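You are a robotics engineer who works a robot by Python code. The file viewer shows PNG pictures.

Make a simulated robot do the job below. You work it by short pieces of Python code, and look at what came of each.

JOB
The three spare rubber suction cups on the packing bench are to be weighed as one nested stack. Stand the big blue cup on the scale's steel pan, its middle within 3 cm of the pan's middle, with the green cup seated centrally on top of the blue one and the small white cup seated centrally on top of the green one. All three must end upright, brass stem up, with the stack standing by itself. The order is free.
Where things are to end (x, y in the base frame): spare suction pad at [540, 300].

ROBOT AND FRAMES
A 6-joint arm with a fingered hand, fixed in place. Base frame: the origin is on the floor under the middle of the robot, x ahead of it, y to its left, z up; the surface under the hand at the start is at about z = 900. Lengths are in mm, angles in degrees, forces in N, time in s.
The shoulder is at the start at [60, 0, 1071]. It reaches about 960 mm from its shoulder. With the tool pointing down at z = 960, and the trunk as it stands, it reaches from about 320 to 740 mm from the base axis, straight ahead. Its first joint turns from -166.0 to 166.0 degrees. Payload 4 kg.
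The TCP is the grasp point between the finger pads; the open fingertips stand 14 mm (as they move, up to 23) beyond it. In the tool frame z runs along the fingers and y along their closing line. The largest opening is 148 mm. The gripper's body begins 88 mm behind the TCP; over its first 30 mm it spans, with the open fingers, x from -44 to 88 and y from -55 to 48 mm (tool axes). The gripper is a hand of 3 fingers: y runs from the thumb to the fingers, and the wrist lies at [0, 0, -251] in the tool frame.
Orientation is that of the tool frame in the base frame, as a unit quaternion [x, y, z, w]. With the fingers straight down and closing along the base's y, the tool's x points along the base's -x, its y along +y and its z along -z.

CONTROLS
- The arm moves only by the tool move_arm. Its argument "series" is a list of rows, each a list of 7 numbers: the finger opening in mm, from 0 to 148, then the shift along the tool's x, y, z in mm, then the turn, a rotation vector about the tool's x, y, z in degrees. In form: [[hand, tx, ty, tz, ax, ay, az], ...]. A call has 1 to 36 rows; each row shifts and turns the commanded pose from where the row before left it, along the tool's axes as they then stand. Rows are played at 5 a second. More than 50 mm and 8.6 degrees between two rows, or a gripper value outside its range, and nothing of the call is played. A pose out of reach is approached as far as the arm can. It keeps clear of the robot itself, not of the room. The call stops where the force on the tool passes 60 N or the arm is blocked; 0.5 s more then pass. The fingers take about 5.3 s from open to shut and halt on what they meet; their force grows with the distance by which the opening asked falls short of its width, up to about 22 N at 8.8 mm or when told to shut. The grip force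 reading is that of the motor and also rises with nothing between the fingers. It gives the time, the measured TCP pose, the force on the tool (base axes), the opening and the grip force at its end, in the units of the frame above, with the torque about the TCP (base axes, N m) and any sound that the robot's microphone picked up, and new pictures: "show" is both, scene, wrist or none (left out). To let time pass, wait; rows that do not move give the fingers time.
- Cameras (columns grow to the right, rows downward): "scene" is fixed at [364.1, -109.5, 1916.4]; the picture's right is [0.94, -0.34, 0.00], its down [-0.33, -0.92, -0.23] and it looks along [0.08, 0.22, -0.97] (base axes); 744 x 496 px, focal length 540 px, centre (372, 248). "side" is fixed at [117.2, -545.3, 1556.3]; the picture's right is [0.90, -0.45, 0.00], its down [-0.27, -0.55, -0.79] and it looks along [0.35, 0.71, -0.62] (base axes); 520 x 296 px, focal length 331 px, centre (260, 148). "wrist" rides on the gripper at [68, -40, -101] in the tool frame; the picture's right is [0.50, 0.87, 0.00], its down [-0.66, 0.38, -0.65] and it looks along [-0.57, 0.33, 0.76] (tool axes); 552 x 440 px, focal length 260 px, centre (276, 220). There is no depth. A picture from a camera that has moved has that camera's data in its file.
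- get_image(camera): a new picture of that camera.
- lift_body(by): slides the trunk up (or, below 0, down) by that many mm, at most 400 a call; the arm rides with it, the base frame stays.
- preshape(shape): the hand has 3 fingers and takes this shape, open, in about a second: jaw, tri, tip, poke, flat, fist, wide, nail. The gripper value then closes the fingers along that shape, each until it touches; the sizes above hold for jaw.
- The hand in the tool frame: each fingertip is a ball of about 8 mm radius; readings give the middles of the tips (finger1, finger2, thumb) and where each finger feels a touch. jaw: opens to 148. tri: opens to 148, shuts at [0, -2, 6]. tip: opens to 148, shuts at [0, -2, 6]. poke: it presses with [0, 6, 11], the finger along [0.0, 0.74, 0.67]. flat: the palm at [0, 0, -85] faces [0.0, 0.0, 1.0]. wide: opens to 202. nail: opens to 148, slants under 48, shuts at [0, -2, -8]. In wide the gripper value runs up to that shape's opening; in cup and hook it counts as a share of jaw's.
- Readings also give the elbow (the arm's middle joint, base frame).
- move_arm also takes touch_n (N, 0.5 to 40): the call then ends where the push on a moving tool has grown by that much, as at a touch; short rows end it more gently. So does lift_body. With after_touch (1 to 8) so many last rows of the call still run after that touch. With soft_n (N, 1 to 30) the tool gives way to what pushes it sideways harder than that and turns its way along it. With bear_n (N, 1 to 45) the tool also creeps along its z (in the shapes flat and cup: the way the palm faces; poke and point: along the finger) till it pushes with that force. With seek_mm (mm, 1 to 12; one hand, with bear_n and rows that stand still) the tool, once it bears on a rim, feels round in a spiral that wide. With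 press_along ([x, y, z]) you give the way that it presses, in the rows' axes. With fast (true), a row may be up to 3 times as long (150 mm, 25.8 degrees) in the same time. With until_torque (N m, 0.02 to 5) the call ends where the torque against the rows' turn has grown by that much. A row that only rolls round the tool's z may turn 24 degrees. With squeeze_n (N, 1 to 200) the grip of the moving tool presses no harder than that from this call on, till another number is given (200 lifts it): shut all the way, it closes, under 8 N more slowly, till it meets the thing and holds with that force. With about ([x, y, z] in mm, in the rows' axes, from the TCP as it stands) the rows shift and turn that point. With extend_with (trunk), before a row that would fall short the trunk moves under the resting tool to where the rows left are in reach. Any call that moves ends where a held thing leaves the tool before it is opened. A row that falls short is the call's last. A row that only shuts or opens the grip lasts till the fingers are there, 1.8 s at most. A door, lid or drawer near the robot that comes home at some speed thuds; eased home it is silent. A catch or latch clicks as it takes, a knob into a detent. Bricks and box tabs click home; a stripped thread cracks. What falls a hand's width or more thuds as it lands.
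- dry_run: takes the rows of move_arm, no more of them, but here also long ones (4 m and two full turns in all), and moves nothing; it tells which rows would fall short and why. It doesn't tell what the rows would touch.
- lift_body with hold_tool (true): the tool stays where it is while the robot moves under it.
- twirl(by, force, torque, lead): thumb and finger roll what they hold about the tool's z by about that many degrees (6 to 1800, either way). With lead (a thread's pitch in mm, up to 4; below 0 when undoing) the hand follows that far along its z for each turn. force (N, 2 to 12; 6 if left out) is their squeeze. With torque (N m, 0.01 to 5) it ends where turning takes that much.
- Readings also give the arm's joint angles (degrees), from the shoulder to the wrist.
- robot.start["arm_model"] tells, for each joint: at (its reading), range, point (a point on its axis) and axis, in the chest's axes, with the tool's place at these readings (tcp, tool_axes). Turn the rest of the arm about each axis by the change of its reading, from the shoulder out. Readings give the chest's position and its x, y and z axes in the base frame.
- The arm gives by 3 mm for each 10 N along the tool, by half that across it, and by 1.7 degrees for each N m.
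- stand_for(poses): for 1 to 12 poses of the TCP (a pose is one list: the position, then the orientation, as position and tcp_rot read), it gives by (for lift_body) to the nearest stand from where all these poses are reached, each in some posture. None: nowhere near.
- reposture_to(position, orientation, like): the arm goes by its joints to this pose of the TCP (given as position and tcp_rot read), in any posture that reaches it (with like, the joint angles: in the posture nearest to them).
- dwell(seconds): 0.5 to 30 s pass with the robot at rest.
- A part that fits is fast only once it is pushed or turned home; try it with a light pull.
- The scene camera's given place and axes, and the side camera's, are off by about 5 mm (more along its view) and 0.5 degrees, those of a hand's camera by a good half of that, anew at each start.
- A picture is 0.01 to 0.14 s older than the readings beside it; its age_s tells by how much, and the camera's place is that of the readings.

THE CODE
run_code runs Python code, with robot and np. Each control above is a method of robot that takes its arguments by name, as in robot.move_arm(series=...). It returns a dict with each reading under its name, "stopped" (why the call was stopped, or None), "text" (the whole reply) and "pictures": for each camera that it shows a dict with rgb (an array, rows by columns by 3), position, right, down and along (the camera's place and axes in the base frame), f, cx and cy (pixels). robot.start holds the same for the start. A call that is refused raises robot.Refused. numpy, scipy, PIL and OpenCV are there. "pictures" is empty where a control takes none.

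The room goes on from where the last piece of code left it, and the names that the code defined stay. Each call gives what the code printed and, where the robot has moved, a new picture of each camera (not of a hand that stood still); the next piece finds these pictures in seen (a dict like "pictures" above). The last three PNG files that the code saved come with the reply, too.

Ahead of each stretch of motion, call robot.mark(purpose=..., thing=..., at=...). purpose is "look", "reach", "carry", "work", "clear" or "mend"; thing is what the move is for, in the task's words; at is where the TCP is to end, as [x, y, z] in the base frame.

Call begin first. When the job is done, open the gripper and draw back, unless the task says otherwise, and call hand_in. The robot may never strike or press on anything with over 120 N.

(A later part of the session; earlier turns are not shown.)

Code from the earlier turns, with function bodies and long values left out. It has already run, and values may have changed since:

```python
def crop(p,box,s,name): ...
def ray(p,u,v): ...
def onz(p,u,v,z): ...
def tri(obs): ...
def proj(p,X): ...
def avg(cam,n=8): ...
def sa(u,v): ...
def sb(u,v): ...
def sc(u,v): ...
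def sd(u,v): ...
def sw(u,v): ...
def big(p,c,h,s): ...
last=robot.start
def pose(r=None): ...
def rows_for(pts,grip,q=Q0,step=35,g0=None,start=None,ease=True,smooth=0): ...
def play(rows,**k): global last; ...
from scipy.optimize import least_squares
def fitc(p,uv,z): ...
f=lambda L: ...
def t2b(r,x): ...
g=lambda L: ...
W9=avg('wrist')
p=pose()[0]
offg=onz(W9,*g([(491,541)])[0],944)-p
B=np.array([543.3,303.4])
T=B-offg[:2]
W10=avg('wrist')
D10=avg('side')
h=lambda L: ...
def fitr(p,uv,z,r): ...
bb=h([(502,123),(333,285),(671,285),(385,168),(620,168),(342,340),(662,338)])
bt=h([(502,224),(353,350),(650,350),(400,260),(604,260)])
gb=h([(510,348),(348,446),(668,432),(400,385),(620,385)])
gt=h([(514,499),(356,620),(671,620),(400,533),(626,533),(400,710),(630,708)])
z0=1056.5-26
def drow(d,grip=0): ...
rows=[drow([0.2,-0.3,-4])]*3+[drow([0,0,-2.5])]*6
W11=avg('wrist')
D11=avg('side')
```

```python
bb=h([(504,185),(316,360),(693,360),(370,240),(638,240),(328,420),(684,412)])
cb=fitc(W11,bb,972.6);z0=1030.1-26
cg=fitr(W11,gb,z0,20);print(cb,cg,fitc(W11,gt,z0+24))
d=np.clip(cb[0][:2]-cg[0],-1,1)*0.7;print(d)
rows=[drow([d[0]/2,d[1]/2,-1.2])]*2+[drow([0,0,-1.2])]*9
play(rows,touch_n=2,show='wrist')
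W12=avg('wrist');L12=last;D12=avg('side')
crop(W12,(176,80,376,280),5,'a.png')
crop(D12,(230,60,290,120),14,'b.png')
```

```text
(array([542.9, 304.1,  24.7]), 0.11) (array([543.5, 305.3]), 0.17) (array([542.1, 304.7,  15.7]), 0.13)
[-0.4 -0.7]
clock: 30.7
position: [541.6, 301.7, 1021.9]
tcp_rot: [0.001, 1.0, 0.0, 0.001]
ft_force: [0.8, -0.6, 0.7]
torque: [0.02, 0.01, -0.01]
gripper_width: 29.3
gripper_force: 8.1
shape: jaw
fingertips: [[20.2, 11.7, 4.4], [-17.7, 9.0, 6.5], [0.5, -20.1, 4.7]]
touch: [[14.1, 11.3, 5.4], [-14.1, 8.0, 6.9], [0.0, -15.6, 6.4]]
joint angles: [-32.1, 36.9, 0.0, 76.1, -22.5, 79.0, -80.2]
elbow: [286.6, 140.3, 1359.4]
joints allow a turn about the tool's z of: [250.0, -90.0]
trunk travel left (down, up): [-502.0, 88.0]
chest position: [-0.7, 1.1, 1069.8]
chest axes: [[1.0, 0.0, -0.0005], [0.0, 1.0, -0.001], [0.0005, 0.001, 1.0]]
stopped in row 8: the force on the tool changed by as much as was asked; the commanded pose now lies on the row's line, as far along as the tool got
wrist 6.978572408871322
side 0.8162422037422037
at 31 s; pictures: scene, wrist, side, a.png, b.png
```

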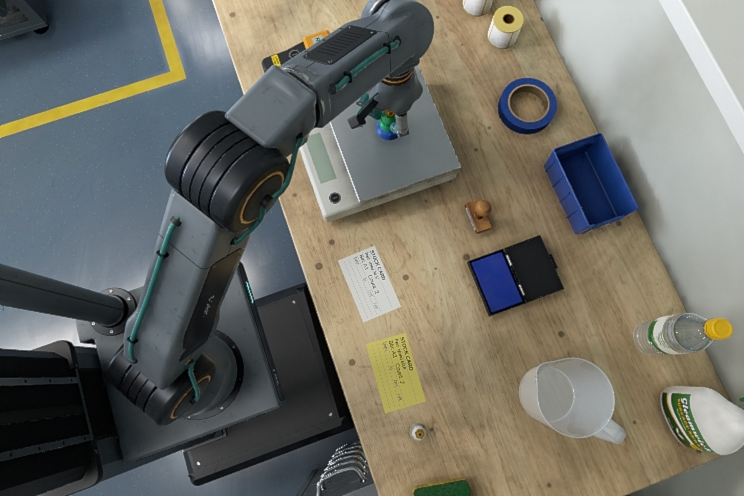

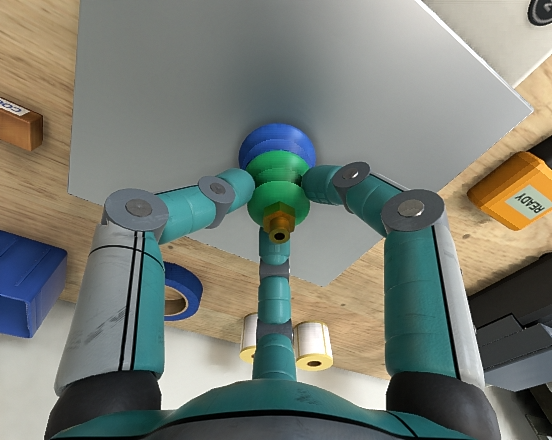

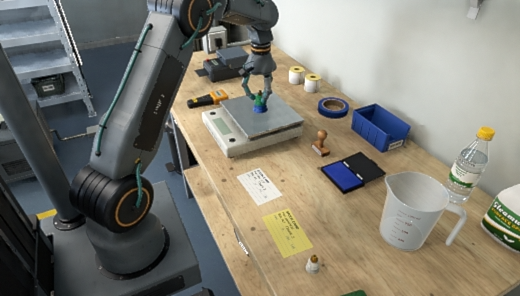

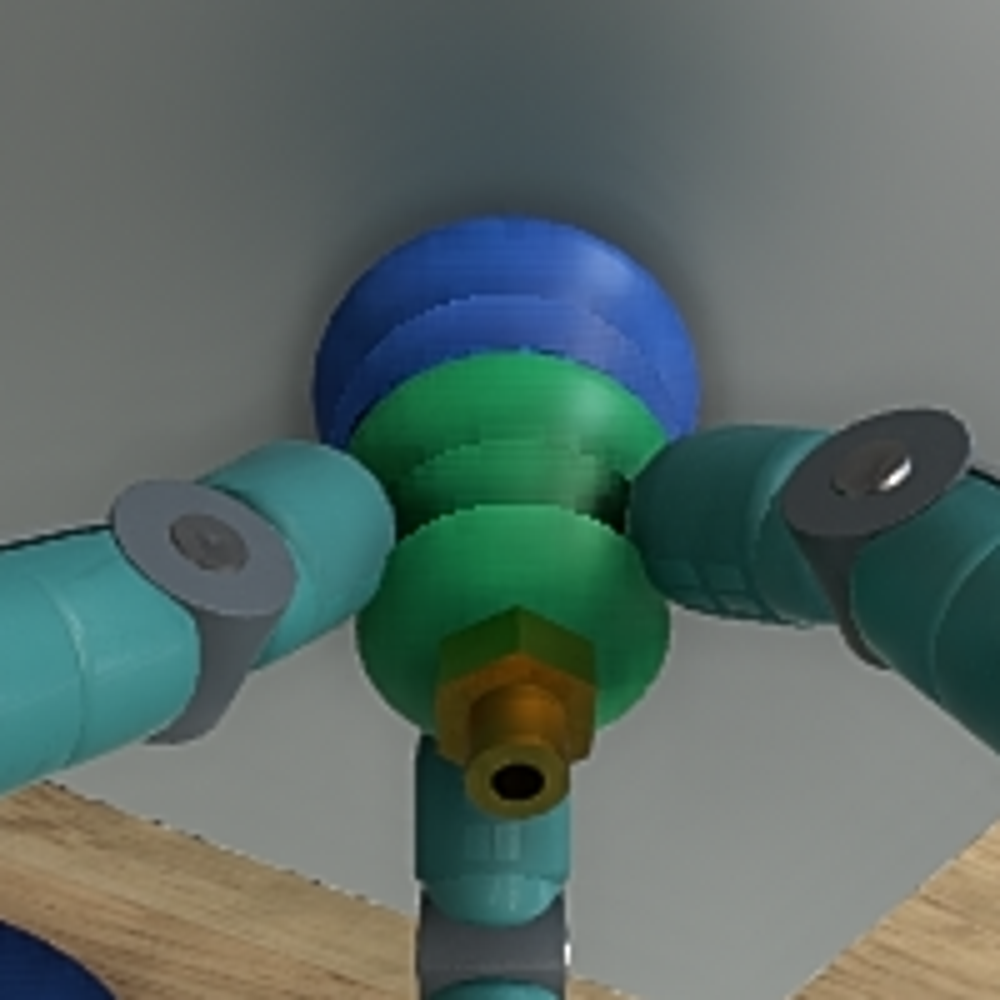

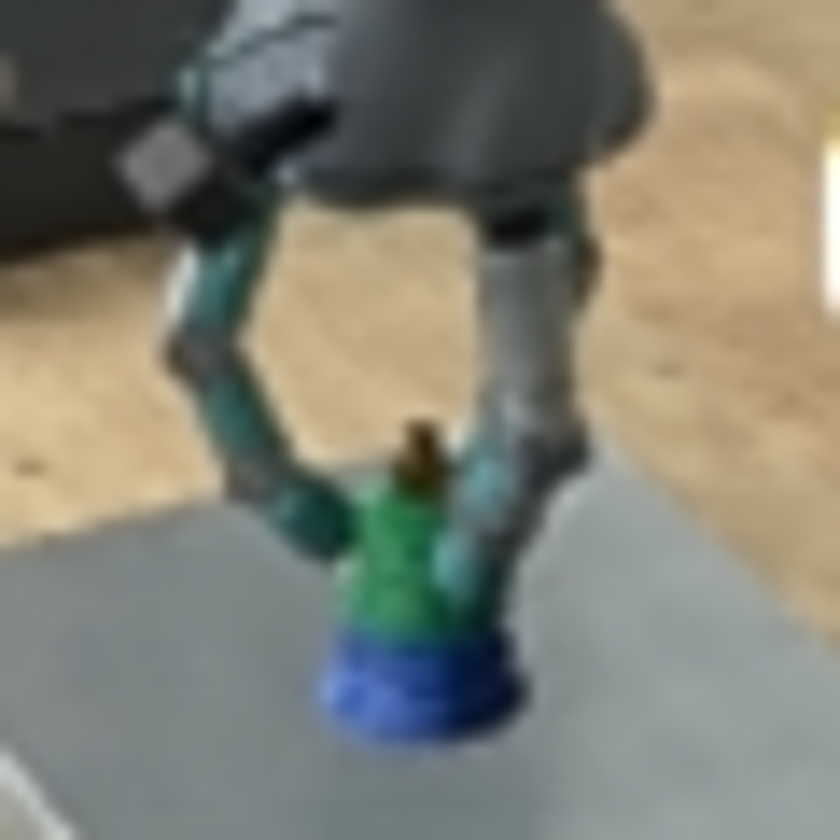

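```python
p=pose()[0]
robot.mark(purpose="clear",thing="green cup",at=[p[0],p[1],1075])
play([[56,0,0,0,0,0,0]],show='wrist')
W13=avg('wrist');L13=last;D13=avg('side')
crop(W13,(176,80,376,280),5,'a.png')
crop(D13,(230,60,290,120),14,'b.png')
```

```text
clock: 31.9
position: [541.6, 301.8, 1021.6]
tcp_rot: [0.001, 1.0, 0.0, 0.0]
ft_force: [0.2, 0.6, 0.2]
mean force: [0.11, 0.08, 0.65]
torque: [-0.01, -0.04, -0.01]
gripper_width: 57.1
gripper_force: 0.1
shape: jaw
fingertips: [[30.7, 17.7, 6.1], [-31.4, 18.4, 5.1], [-0.2, -36.0, 4.3]]
joint angles: [-32.1, 36.9, 0.0, 76.2, -22.5, 79.0, -80.2]
elbow: [286.6, 140.3, 1359.4]
joints allow a turn about the tool's z of: [250.0, -90.0]
trunk travel left (down, up): [-502.0, 88.0]
chest position: [-0.6, 1.2, 1069.8]
chest axes: [[1.0, 0.0, -0.0005], [0.0, 1.0, -0.001], [0.0005, 0.001, 1.0]]
wrist 1.1287796442687748
side 0.8173596673596674
at 32 s; pictures: scene, wrist, side, a.png, b.png
```

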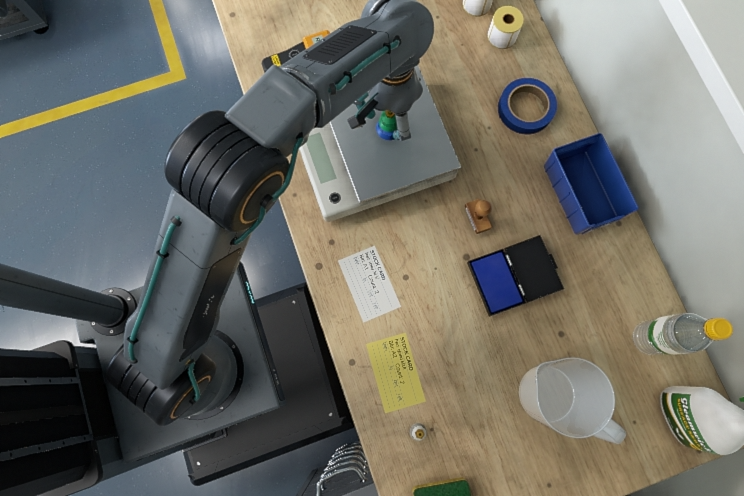

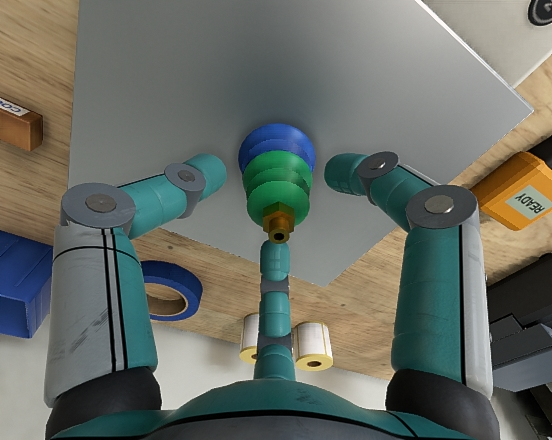

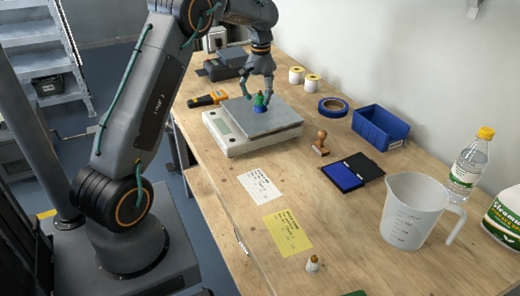

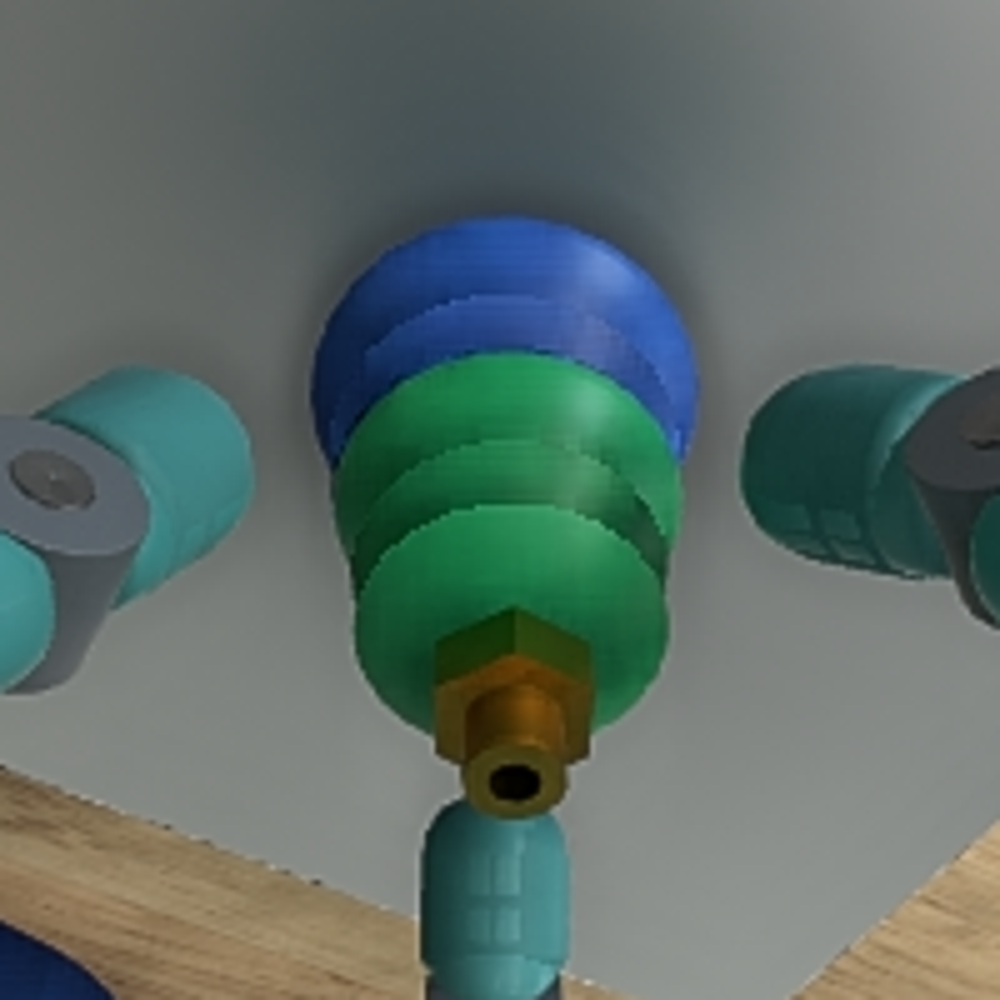

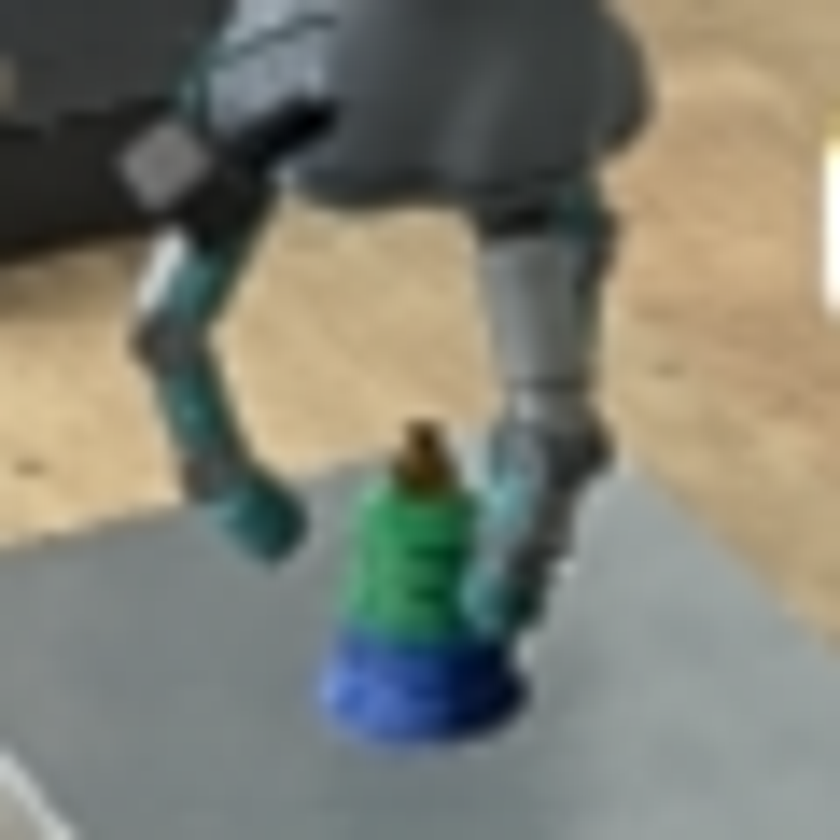

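```python
print(fitc(W13,h([(505,216),(310,385),(700,385),(370,268),(640,268),(320,445),(690,440)]),972.6),
 fitc(W13,h([(510,351),(331,500),(685,495),(400,388),(620,388)]),996.6),
 fitc(W13,h([(512,504),(354,625),(669,625),(400,536),(626,538),(400,712),(630,708)]),1020.6),onz(W13,*h([(514,782)])[0],1040.6))
p=pose()[0]
robot.mark(purpose="reach",thing="small white cup",at=[403,-231,925])
play(rows_for([[p[0],p[1],1108],[402.5,-231,1040],[402.5,-231,975]],56,step=42,smooth=43),show='both')
W14=avg('wrist');L14=last;S14=avg('scene');D14=avg('side')
crop(W14,(180,40,380,240),5,'a.png')
crop(D14,(230,60,290,120),14,'b.png')
```

```text
(array([544.7, 304.1,  24.9]), 0.14) (array([545.2, 304.9,  20.3]), 0.17) (array([543.8, 304.4,  15.8]), 0.16) [ 544.6  305.  1040.6]
clock: 37.2
position: [402.1, -232.9, 975.0]
tcp_rot: [0.001, 1.0, 0.001, 0.0]
ft_force: [0.5, -0.5, -0.4]
torque: [-0.02, 0.01, 0.02]
gripper_width: 57.1
gripper_force: 0.0
shape: jaw
fingertips: [[30.7, 17.7, 6.1], [-31.4, 18.4, 5.1], [-0.2, -36.0, 4.3]]
joint angles: [34.2, 20.1, 0.0, 116.1, -13.3, 50.9, -137.5]
elbow: [200.5, -97.2, 1425.5]
joints allow a turn about the tool's z of: [310.0, -30.0]
trunk travel left (down, up): [-502.0, 88.0]
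chest position: [-0.2, -1.0, 1070.6]
chest axes: [[1.0, 0.0, -0.0002], [0.0, 1.0, 0.0001], [0.0002, -0.0001, 1.0]]
wrist 9.054191370223979
scene 0.8001241111689212
side 0.8186850311850312
at 37 s; pictures: scene, wrist, side, a.png, b.png
```

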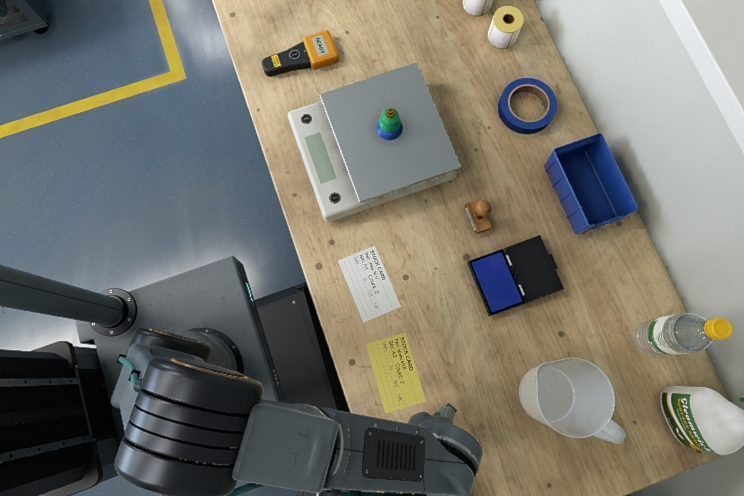

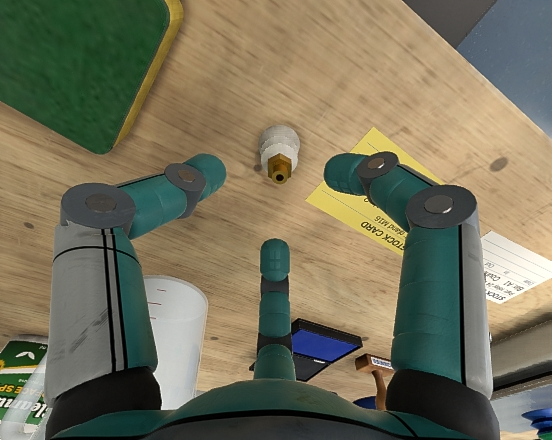

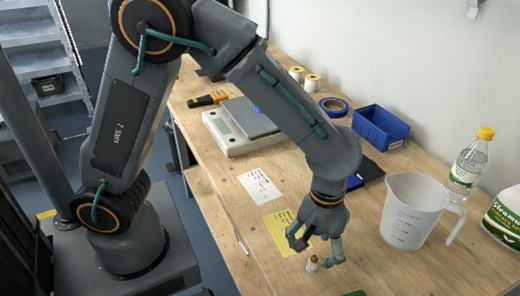

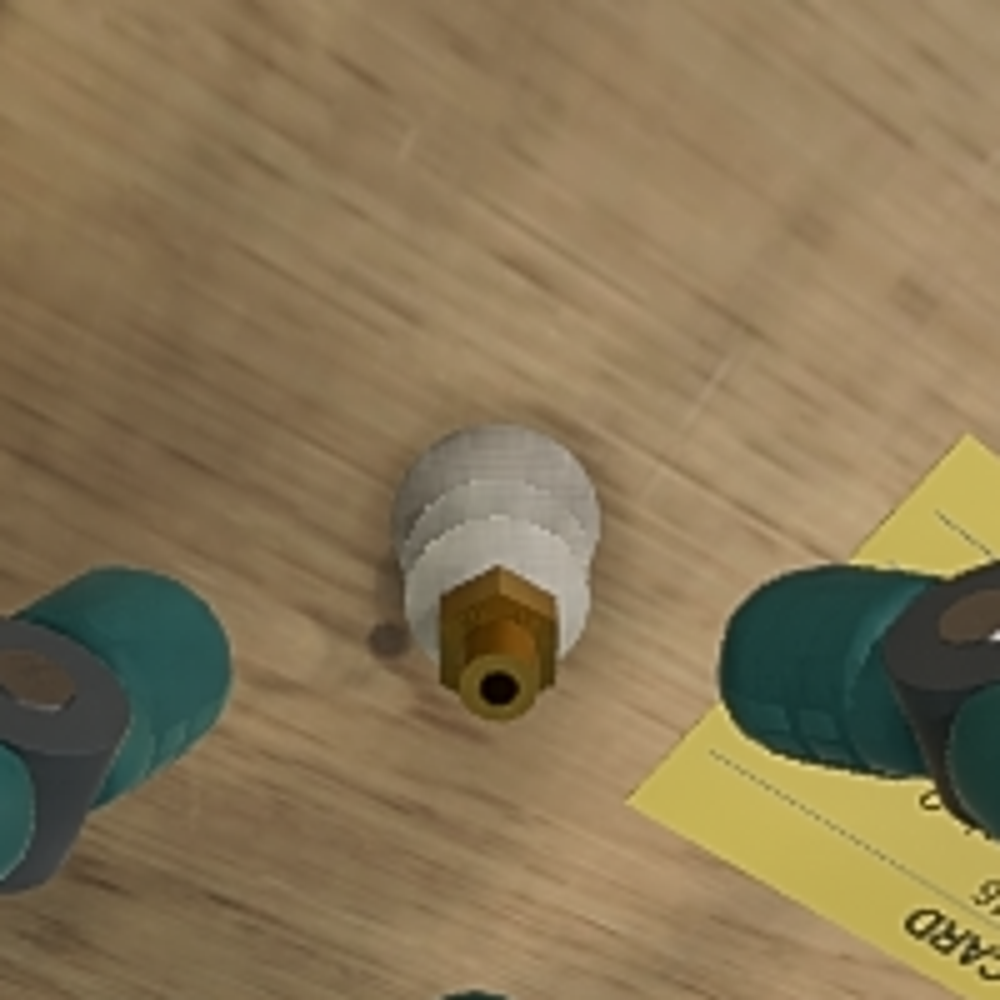

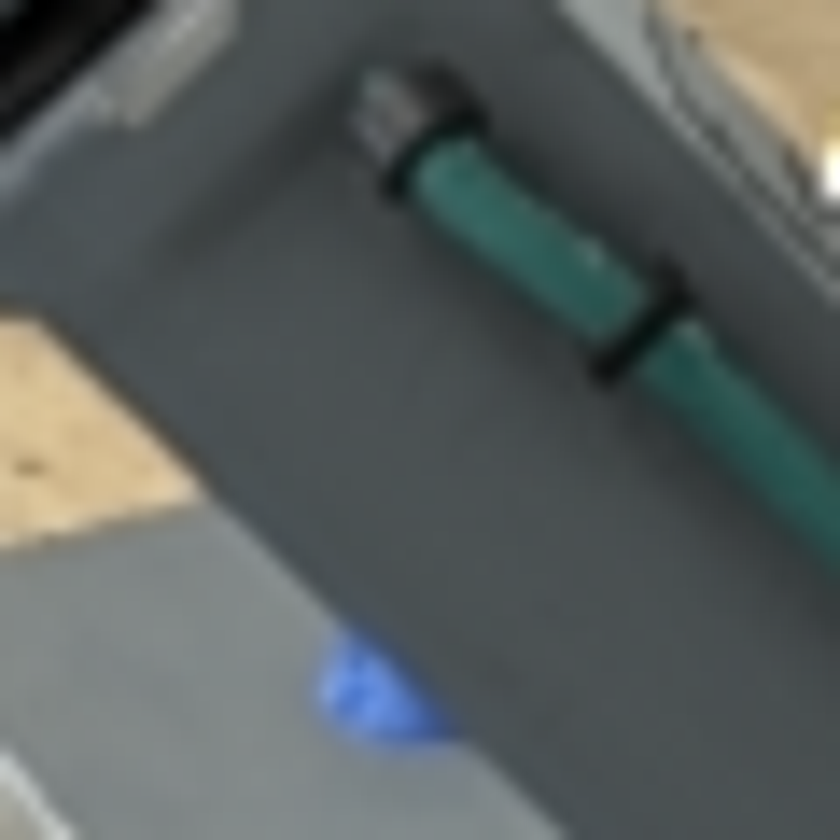

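```python
cw=fitc(W14,f([(497,424),(393,520),(602,520),(425,450),(570,450)]),900);print(cw)
print(fitc(W14,f([(498,516),(405,598),(590,598),(430,540),(566,540),(436,660),(562,660)]),924))
sw_=onz(W14,*f([(498,688)])[0],944);print(sw_)
c=(cw[0][:2]+sw_[:2])/2-np.array([1.5,1.3]);print(c)
robot.mark(purpose="reach",thing="small white cup",at=[c[0],c[1],925])
play(rows_for([[c[0],c[1],924.7]],44,step=20),show='wrist')
W15=avg('wrist');L15=last
crop(W15,(176,80,376,280),5,'a.png')
```

```text
(array([ 403.5, -228.9,   15. ]), 0.08)
(array([ 402.9, -229.4,   11.9]), 0.14)
[ 403.4 -229.4  944. ]
[ 402.  -230.4]
clock: 38.7
position: [402.3, -230.0, 923.3]
tcp_rot: [-0.002, 1.0, 0.0, 0.0]
ft_force: [-0.3, 0.3, 0.4]
torque: [-0.03, -0.02, 0.01]
gripper_width: 42.8
gripper_force: 0.0
shape: jaw
fingertips: [[25.1, 14.7, 6.2], [-26.0, 14.5, 4.9], [0.1, -29.6, 6.3]]
joint angles: [33.9, 25.4, 0.0, 119.6, -10.4, 40.7, -134.6]
elbow: [228.5, -111.9, 1411.4]
joints allow a turn about the tool's z of: [300.0, -30.0]
trunk travel left (down, up): [-502.0, 88.0]
chest position: [-0.1, -1.0, 1070.6]
chest axes: [[1.0, 0.0, -0.0003], [0.0, 1.0, 0.0001], [0.0003, -0.0001, 1.0]]
wrist 3.3318881752305667
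at 39 s; pictures: scene, wrist, side, a.png
```

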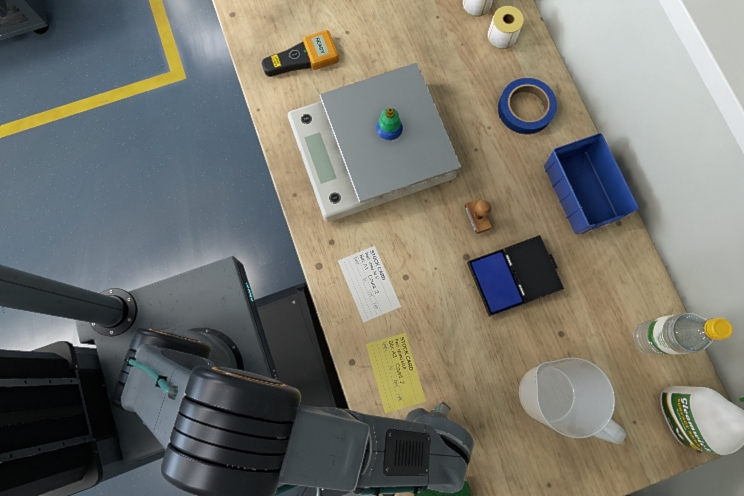

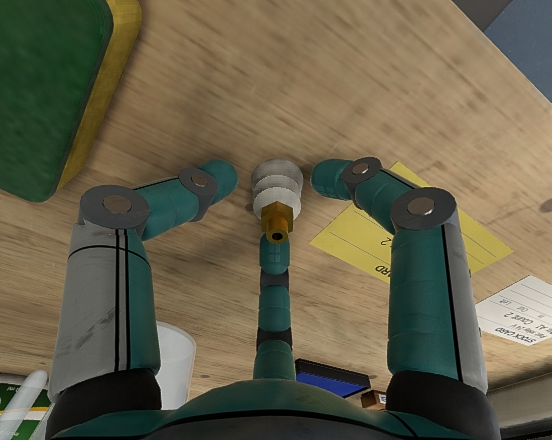

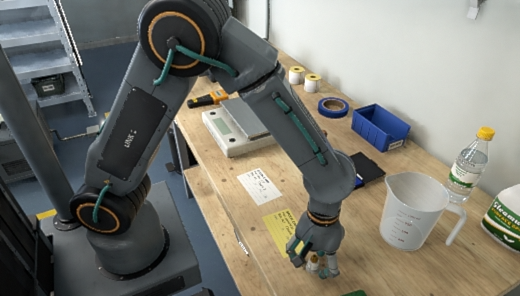

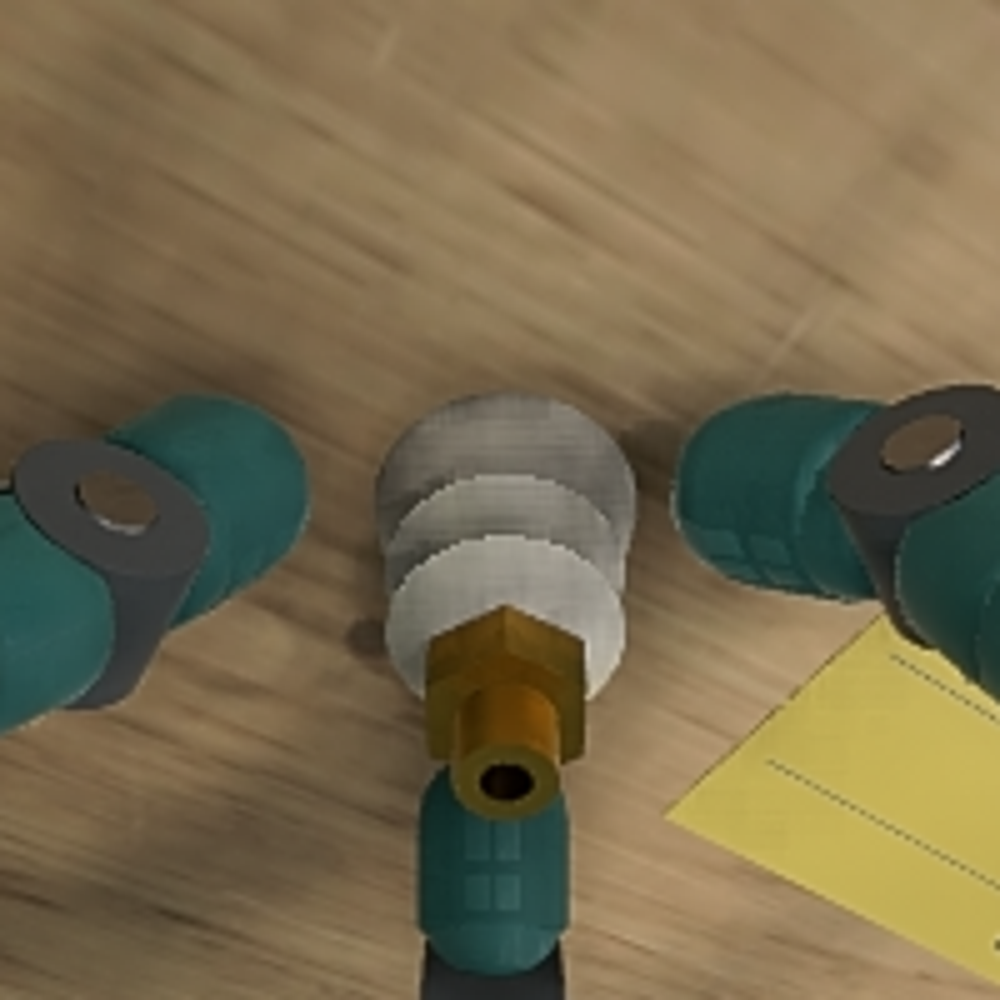

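```python
play([[0,0,0,0,0,0,0]],squeeze_n=8,show='wrist')
W16=avg('wrist');L16=last
crop(W16,(176,80,376,280),5,'a.png')
```

```text
clock: 40.4
position: [402.5, -230.0, 923.6]
tcp_rot: [-0.002, 1.0, 0.0, 0.0]
ft_force: [0.1, 0.7, 0.4]
mean force: [-0.06, 0.12, 0.07]
torque: [-0.01, 0.02, 0.01]
gripper_width: 21.7
gripper_force: 5.1
shape: jaw
fingertips: [[16.3, 9.1, 5.4], [-16.9, 9.5, 5.2], [0.1, -19.2, 5.5]]
touch: [[9.2, 6.9, 6.5], [-10.2, 5.8, 6.1], [-0.1, -12.2, 5.8]]
joint angles: [33.9, 25.4, 0.0, 119.5, -10.5, 40.8, -134.8]
elbow: [228.5, -111.9, 1411.4]
joints allow a turn about the tool's z of: [300.0, -30.0]
trunk travel left (down, up): [-502.0, 88.0]
chest position: [-0.1, -1.0, 1070.6]
chest axes: [[1.0, 0.0, -0.0002], [0.0, 1.0, 0.0001], [0.0002, -0.0001, 1.0]]
wrist 0.827415458937198
at 40 s; pictures: scene, wrist, side, a.png
```

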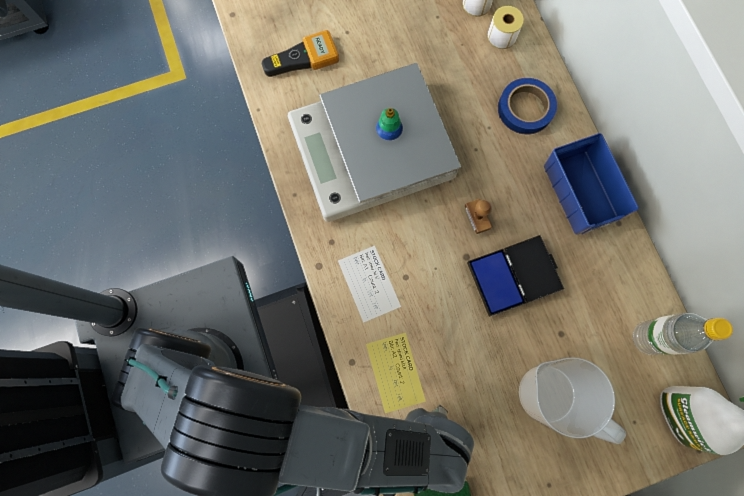

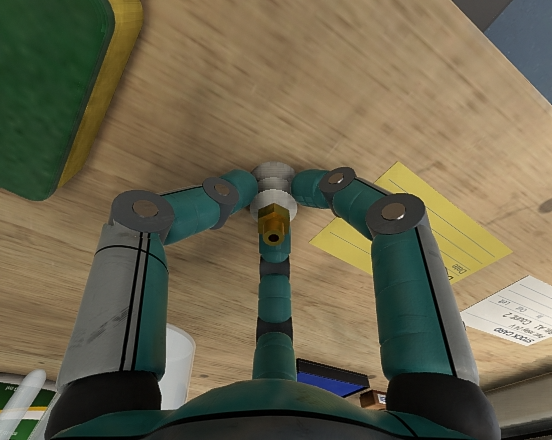

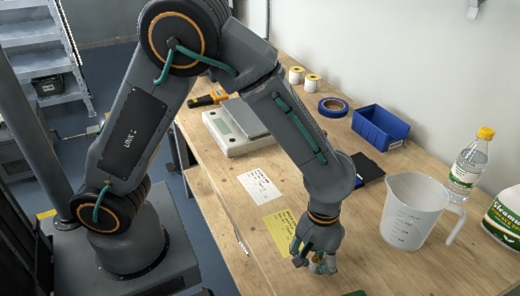

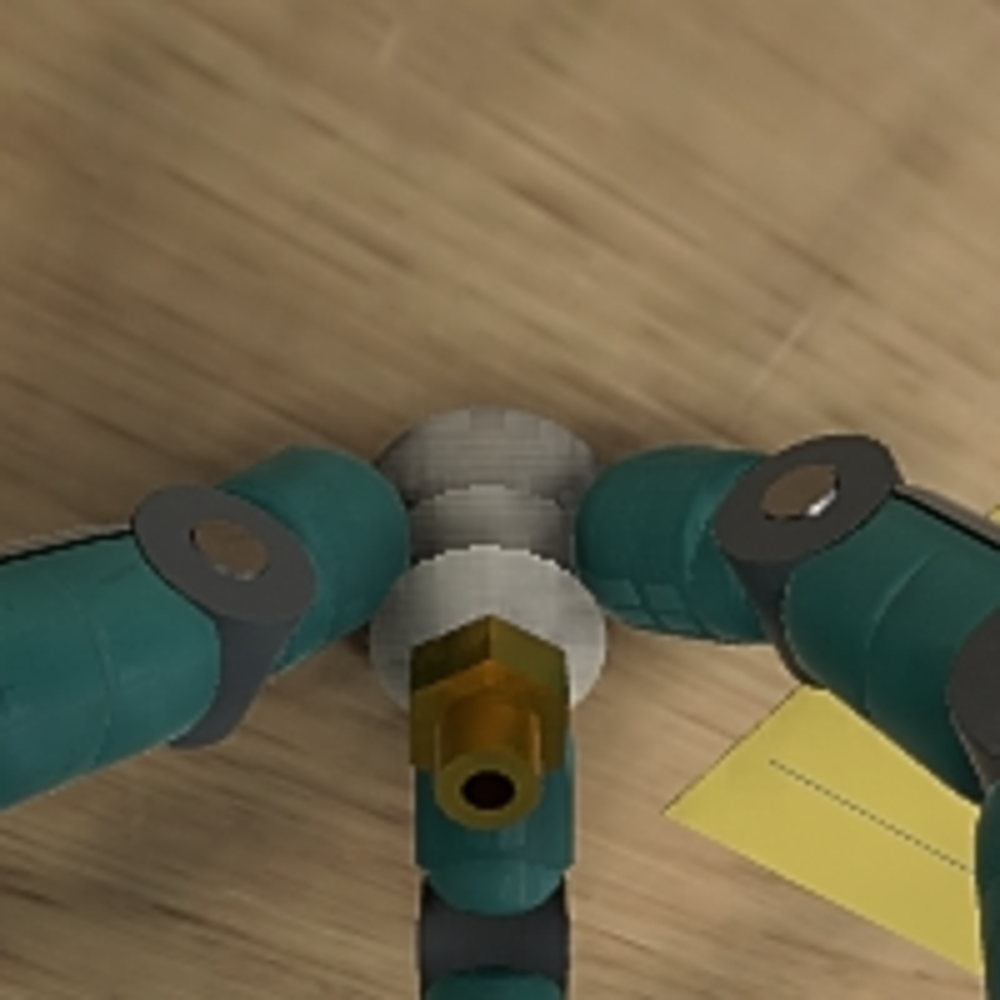

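```python
p=pose()[0]
offw=onz(W16,*h([(488,790)])[0],944)-p;print(offw)
G=np.array([543.7,304.2]);T=G-offw[:2];print(T)
robot.mark(purpose="carry",thing="small white cup",at=[T[0],T[1],1045])
play(rows_for([[p[0],p[1],1030],[T[0],T[1],1124],[T[0],T[1],1078]],0,step=40,smooth=60),show='both')
W17=avg('wrist');L17=last;D17=avg('side')
crop(W17,(176,80,376,280),5,'a.png')
crop(D17,(230,60,290,120),14,'b.png')
```

```text
[ 2.8 -1.  20.4]
[540.9 305.2]
clock: 46.0
position: [540.9, 305.5, 1077.7]
tcp_rot: [0.002, 1.0, -0.002, -0.001]
ft_force: [-0.2, -0.4, -1.3]
torque: [-0.01, -0.01, 0.0]
gripper_width: 20.2
gripper_force: 5.2
shape: jaw
fingertips: [[16.3, 9.1, 5.4], [-16.2, 9.0, 5.6], [0.1, -19.2, 5.5]]
touch: [[10.0, 6.6, 6.3], [-10.1, 6.7, 5.9], [0.2, -14.1, 6.5]]
joint angles: [-32.5, 35.5, 0.0, 68.7, -26.9, 90.6, -84.1]
elbow: [278.6, 138.2, 1367.5]
joints allow a turn about the tool's z of: [250.0, -80.0]
trunk travel left (down, up): [-502.0, 88.0]
chest position: [1.6, 0.9, 1069.6]
chest axes: [[1.0, 0.0, -0.0005], [0.0, 1.0, -0.0011], [0.0005, 0.0011, 1.0]]
wrist 0.9125123517786561
side 0.817565401940402
at 46 s; pictures: scene, wrist, side, a.png, b.png
```

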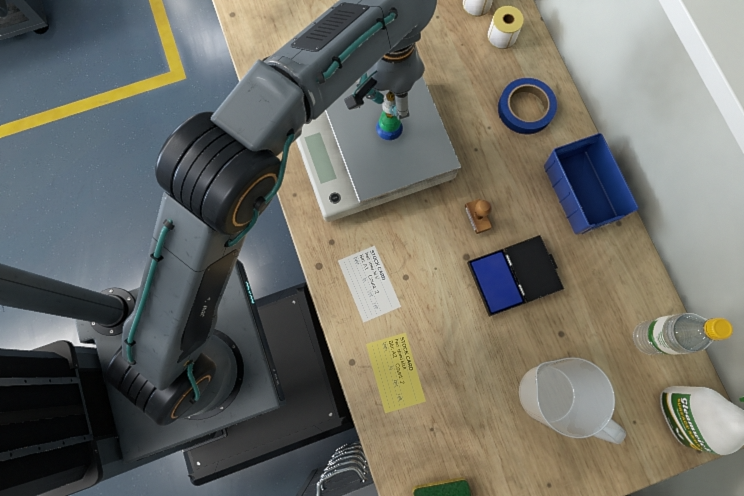

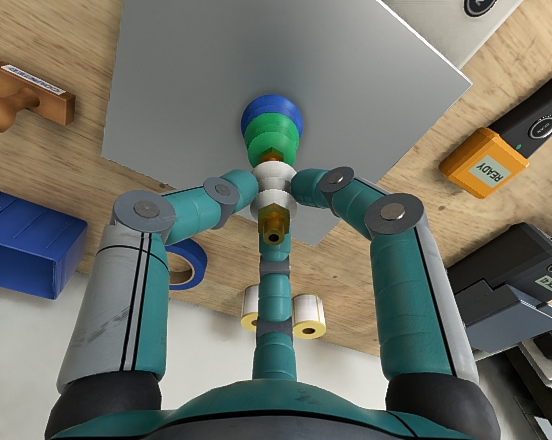

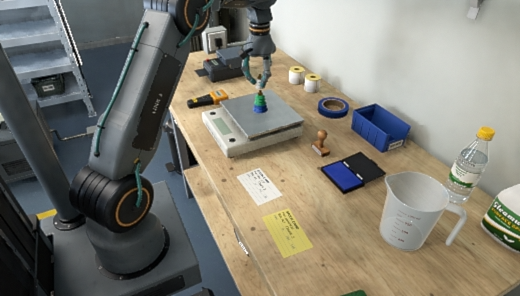

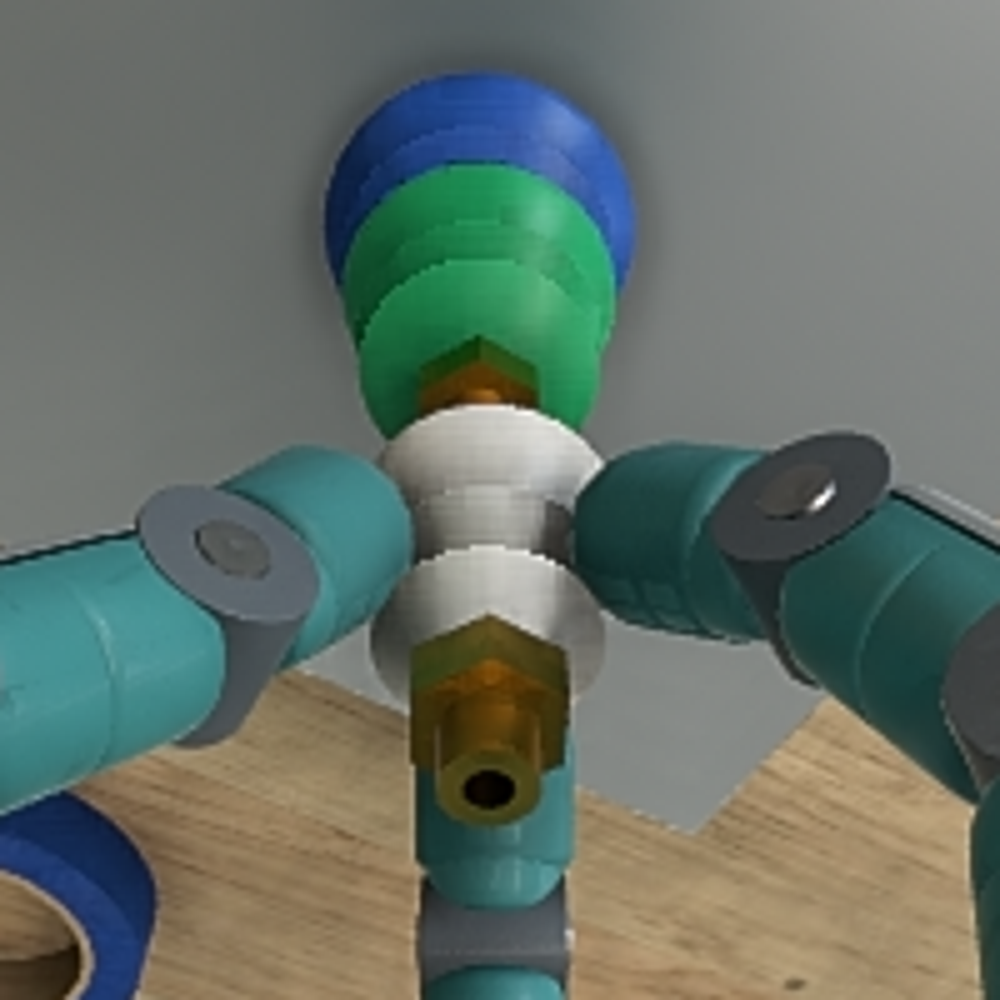

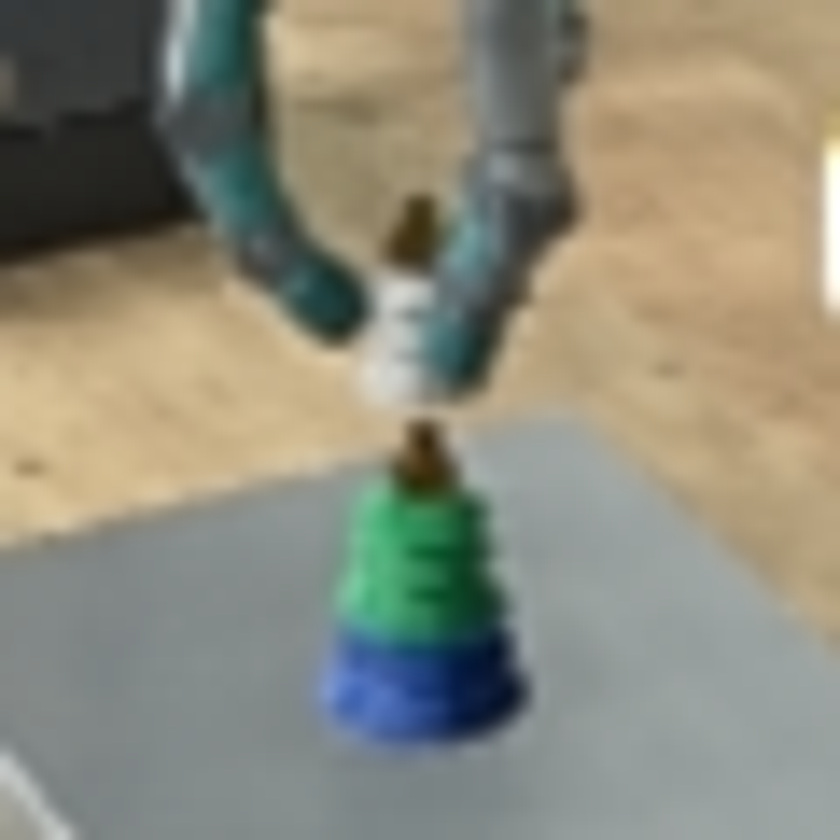

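```python
print('blue',fitc(W17,h([(480,71),(322,220),(637,220),(370,113),(590,113),(332,275),(627,275)]),972.6))
print('green b',fitc(W17,h([(480,163),(342,290),(617,290),(385,197),(575,197)]),996.6))
print('green t',fitc(W17,h([(480,259),(358,370),(602,370),(395,290),(565,290),(378,425),(584,422)]),1020.6))
z0=1077.7-23.6
wb=h([(489,403),(378,456),(601,458),(425,419),(553,419)])
wt=h([(489,545),(370,640),(607,640),(405,573),(573,573),(400,696),(578,696)])
print('white',fitr(W17,wb,z0,15),fitc(W17,wt,z0+24),onz(W17,*h([(490,788)])[0],z0+44))
```

```text
blue (array([541.7, 303.5,  24.9]), 0.18)
green b (array([541.9, 304.1,  20.1]), 0.13)
green t (array([541.1, 304.1,  15.8]), 0.18)
white (array([541.7, 306.3]), 0.11) (array([539.9, 305.4,  11.4]), 0.1) [ 539.9  305.8 1098.1]
at 46 s; pictures: none, as the robot has not moved
```

```python
rows=[drow([0.25,-0.6,-4])]*3+[drow([0,0,-2.4])]*6
play(rows,touch_n=2,show='wrist')
W18=avg('wrist');L18=last;D18=avg('side')
crop(W18,(216,90,336,250),7,'a.png')
crop(D18,(230,60,290,120),14,'b.png')
```

```text
clock: 48.2
position: [542.5, 305.1, 1053.4]
tcp_rot: [0.002, 1.0, -0.002, -0.001]
ft_force: [-0.1, -0.4, 0.5]
torque: [0.01, 0.0, 0.0]
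gripper_width: 21.0
gripper_force: 5.9
shape: jaw
fingertips: [[15.3, 9.1, 6.0], [-16.2, 9.0, 5.6], [-0.1, -17.6, 5.9]]
touch: [[9.4, 7.5, 6.7], [-11.0, 6.4, 7.7], [0.2, -12.8, 6.6]]
joint angles: [-32.3, 36.3, 0.0, 71.7, -24.9, 85.6, -82.3]
elbow: [280.5, 137.7, 1364.3]
joints allow a turn about the tool's z of: [250.0, -90.0]
trunk travel left (down, up): [-502.0, 88.0]
chest position: [1.6, 0.9, 1069.6]
chest axes: [[1.0, 0.0, -0.0005], [0.0, 1.0, -0.001], [0.0005, 0.001, 1.0]]
wrist 5.697227711901625
side 0.8195187976437976
at 48 s; pictures: scene, wrist, side, a.png, b.png
```

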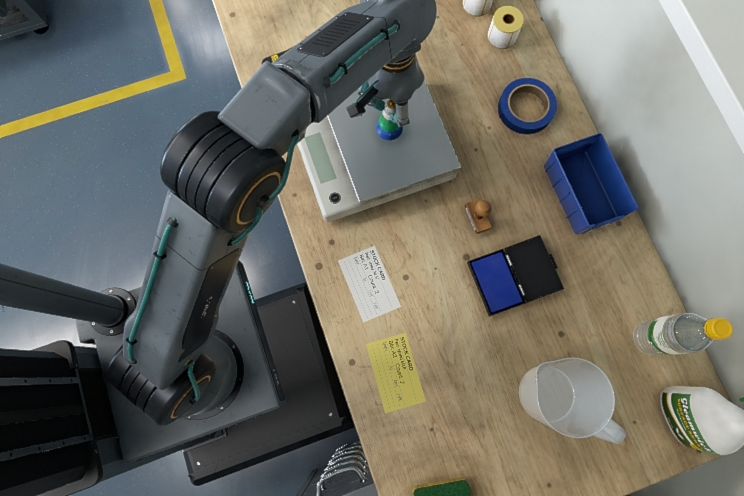

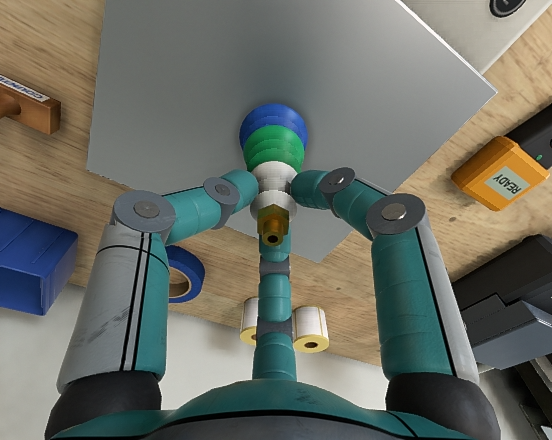

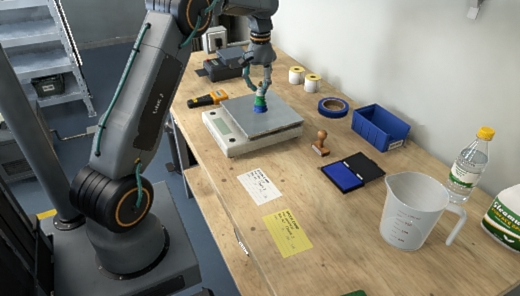

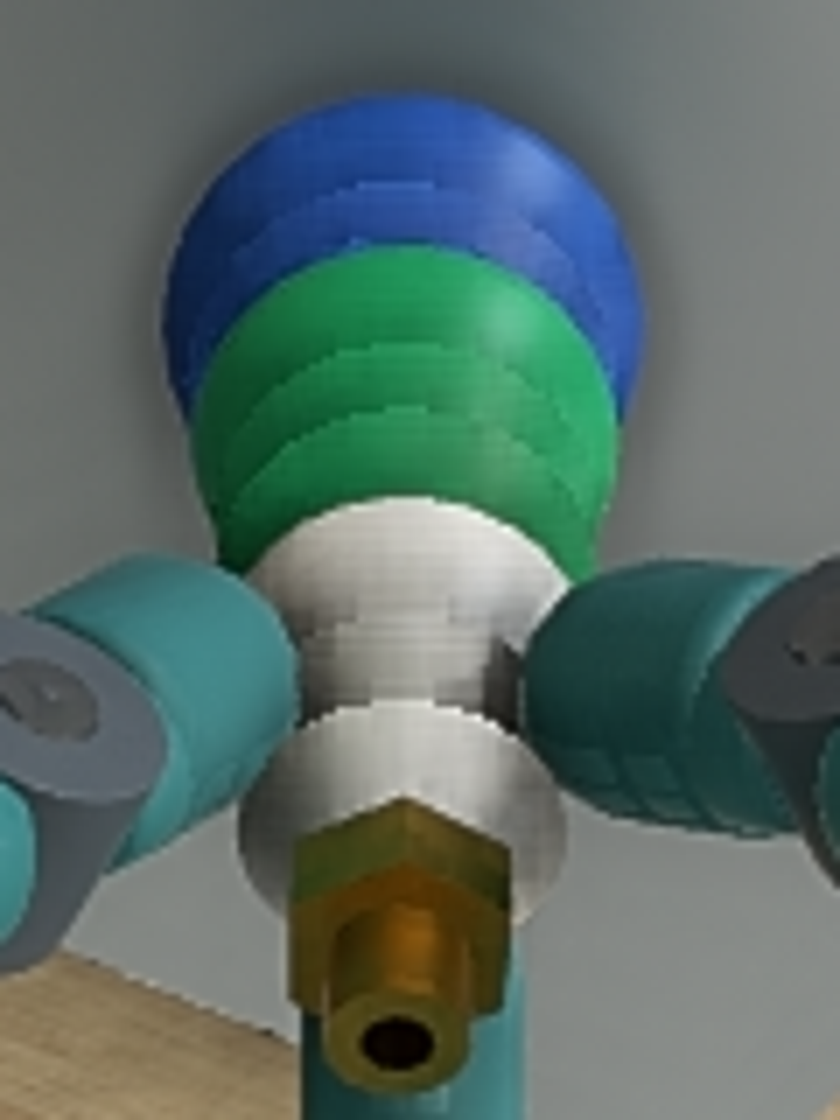

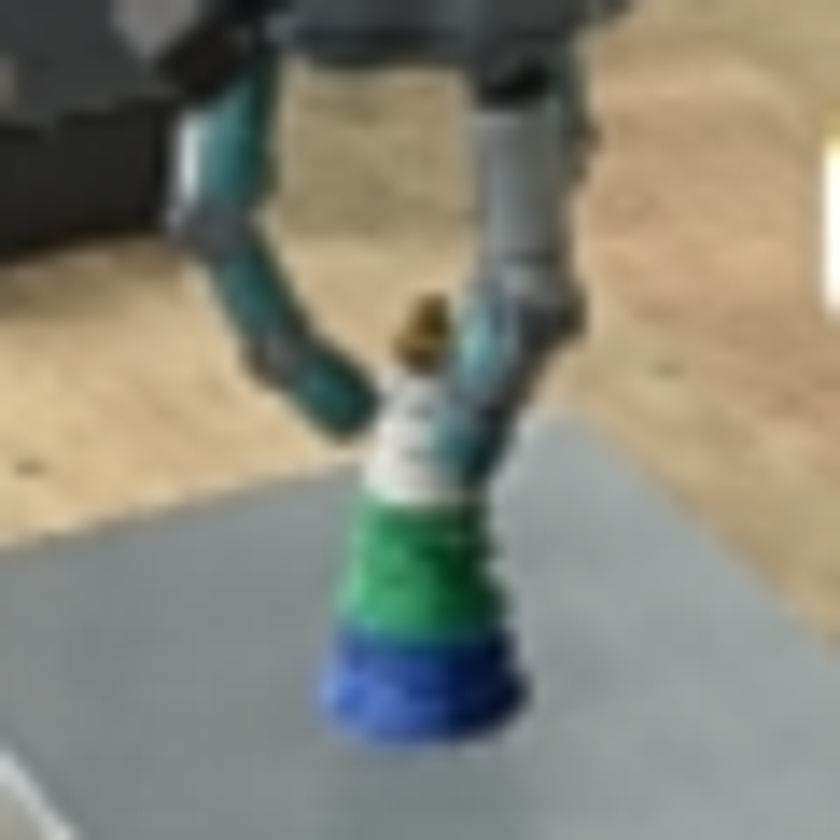

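```python
k=lambda L:[(216+u/7,90+v/7) for u,v in L]
print('blue',fitc(W18,k([(403,92),(161,325),(646,325),(230,160),(577,160),(178,400),(630,400)]),972.6))
print('green b',fitc(W18,k([(406,243),(191,440),(621,440),(255,298),(557,298)]),996.6))
print('green t',fitr(W18,k([(406,406),(300,438),(515,440),(235,505),(580,505)]),1020.6,16))
z0=1053.4-23.6
wb=k([(406,495),(246,572),(570,580),(315,520),(497,520)])
wt=k([(404,700),(237,830),(569,830),(290,738),(518,738),(280,915),(525,918)])
print('white',fitr(W18,wb,z0,15),fitc(W18,wt,z0+24),onz(W18,*k([(397,1042)])[0],z0+44))
r=robot.get_image(camera='wrist');print(r.keys())
crop(W17,(216,90,336,250),7,'a.png')
r=robot.dwell(seconds=0.5);print(r['text'])
```

```text
blue (array([542.8, 302.8,  24.8]), 0.14)
green b (array([543.1, 303.5,  20.1]), 0.07)
green t (array([542.9, 303.7]), 0.13)
white (array([544.5, 304.6]), 0.15) (array([543.2, 303.8,  11.5]), 0.07) [ 543.4  303.7 1073.8]
dict_keys(['stopped', 'text', 'taken', 'pictures'])
clock: 48.7
position: [542.5, 305.1, 1053.2]
tcp_rot: [0.001, 1.0, -0.002, -0.001]
ft_force: [0.8, 0.8, 0.5]
mean force: [-0.16, -0.49, 0.21]
torque: [-0.01, 0.01, -0.01]
gripper_width: 20.9
gripper_force: 6.2
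shape: jaw
fingertips: [[16.0, 9.1, 6.1], [-14.5, 8.4, 6.0], [-0.1, -17.6, 5.9]]
touch: [[9.7, 6.9, 7.1], [-10.7, 6.6, 7.6], [0.5, -13.9, 5.5]]
joint angles: [-32.3, 36.3, 0.0, 71.8, -24.9, 85.6, -82.3]
elbow: [280.5, 137.7, 1364.3]
trunk travel left (down, up): [-502.0, 88.0]
chest position: [1.6, 0.9, 1069.6]
chest axes: [[1.0, 0.0, -0.0005], [0.0, 1.0, -0.001], [0.0005, 0.001, 1.0]]
at 49 s; pictures: scene, wrist, side, a.png
```

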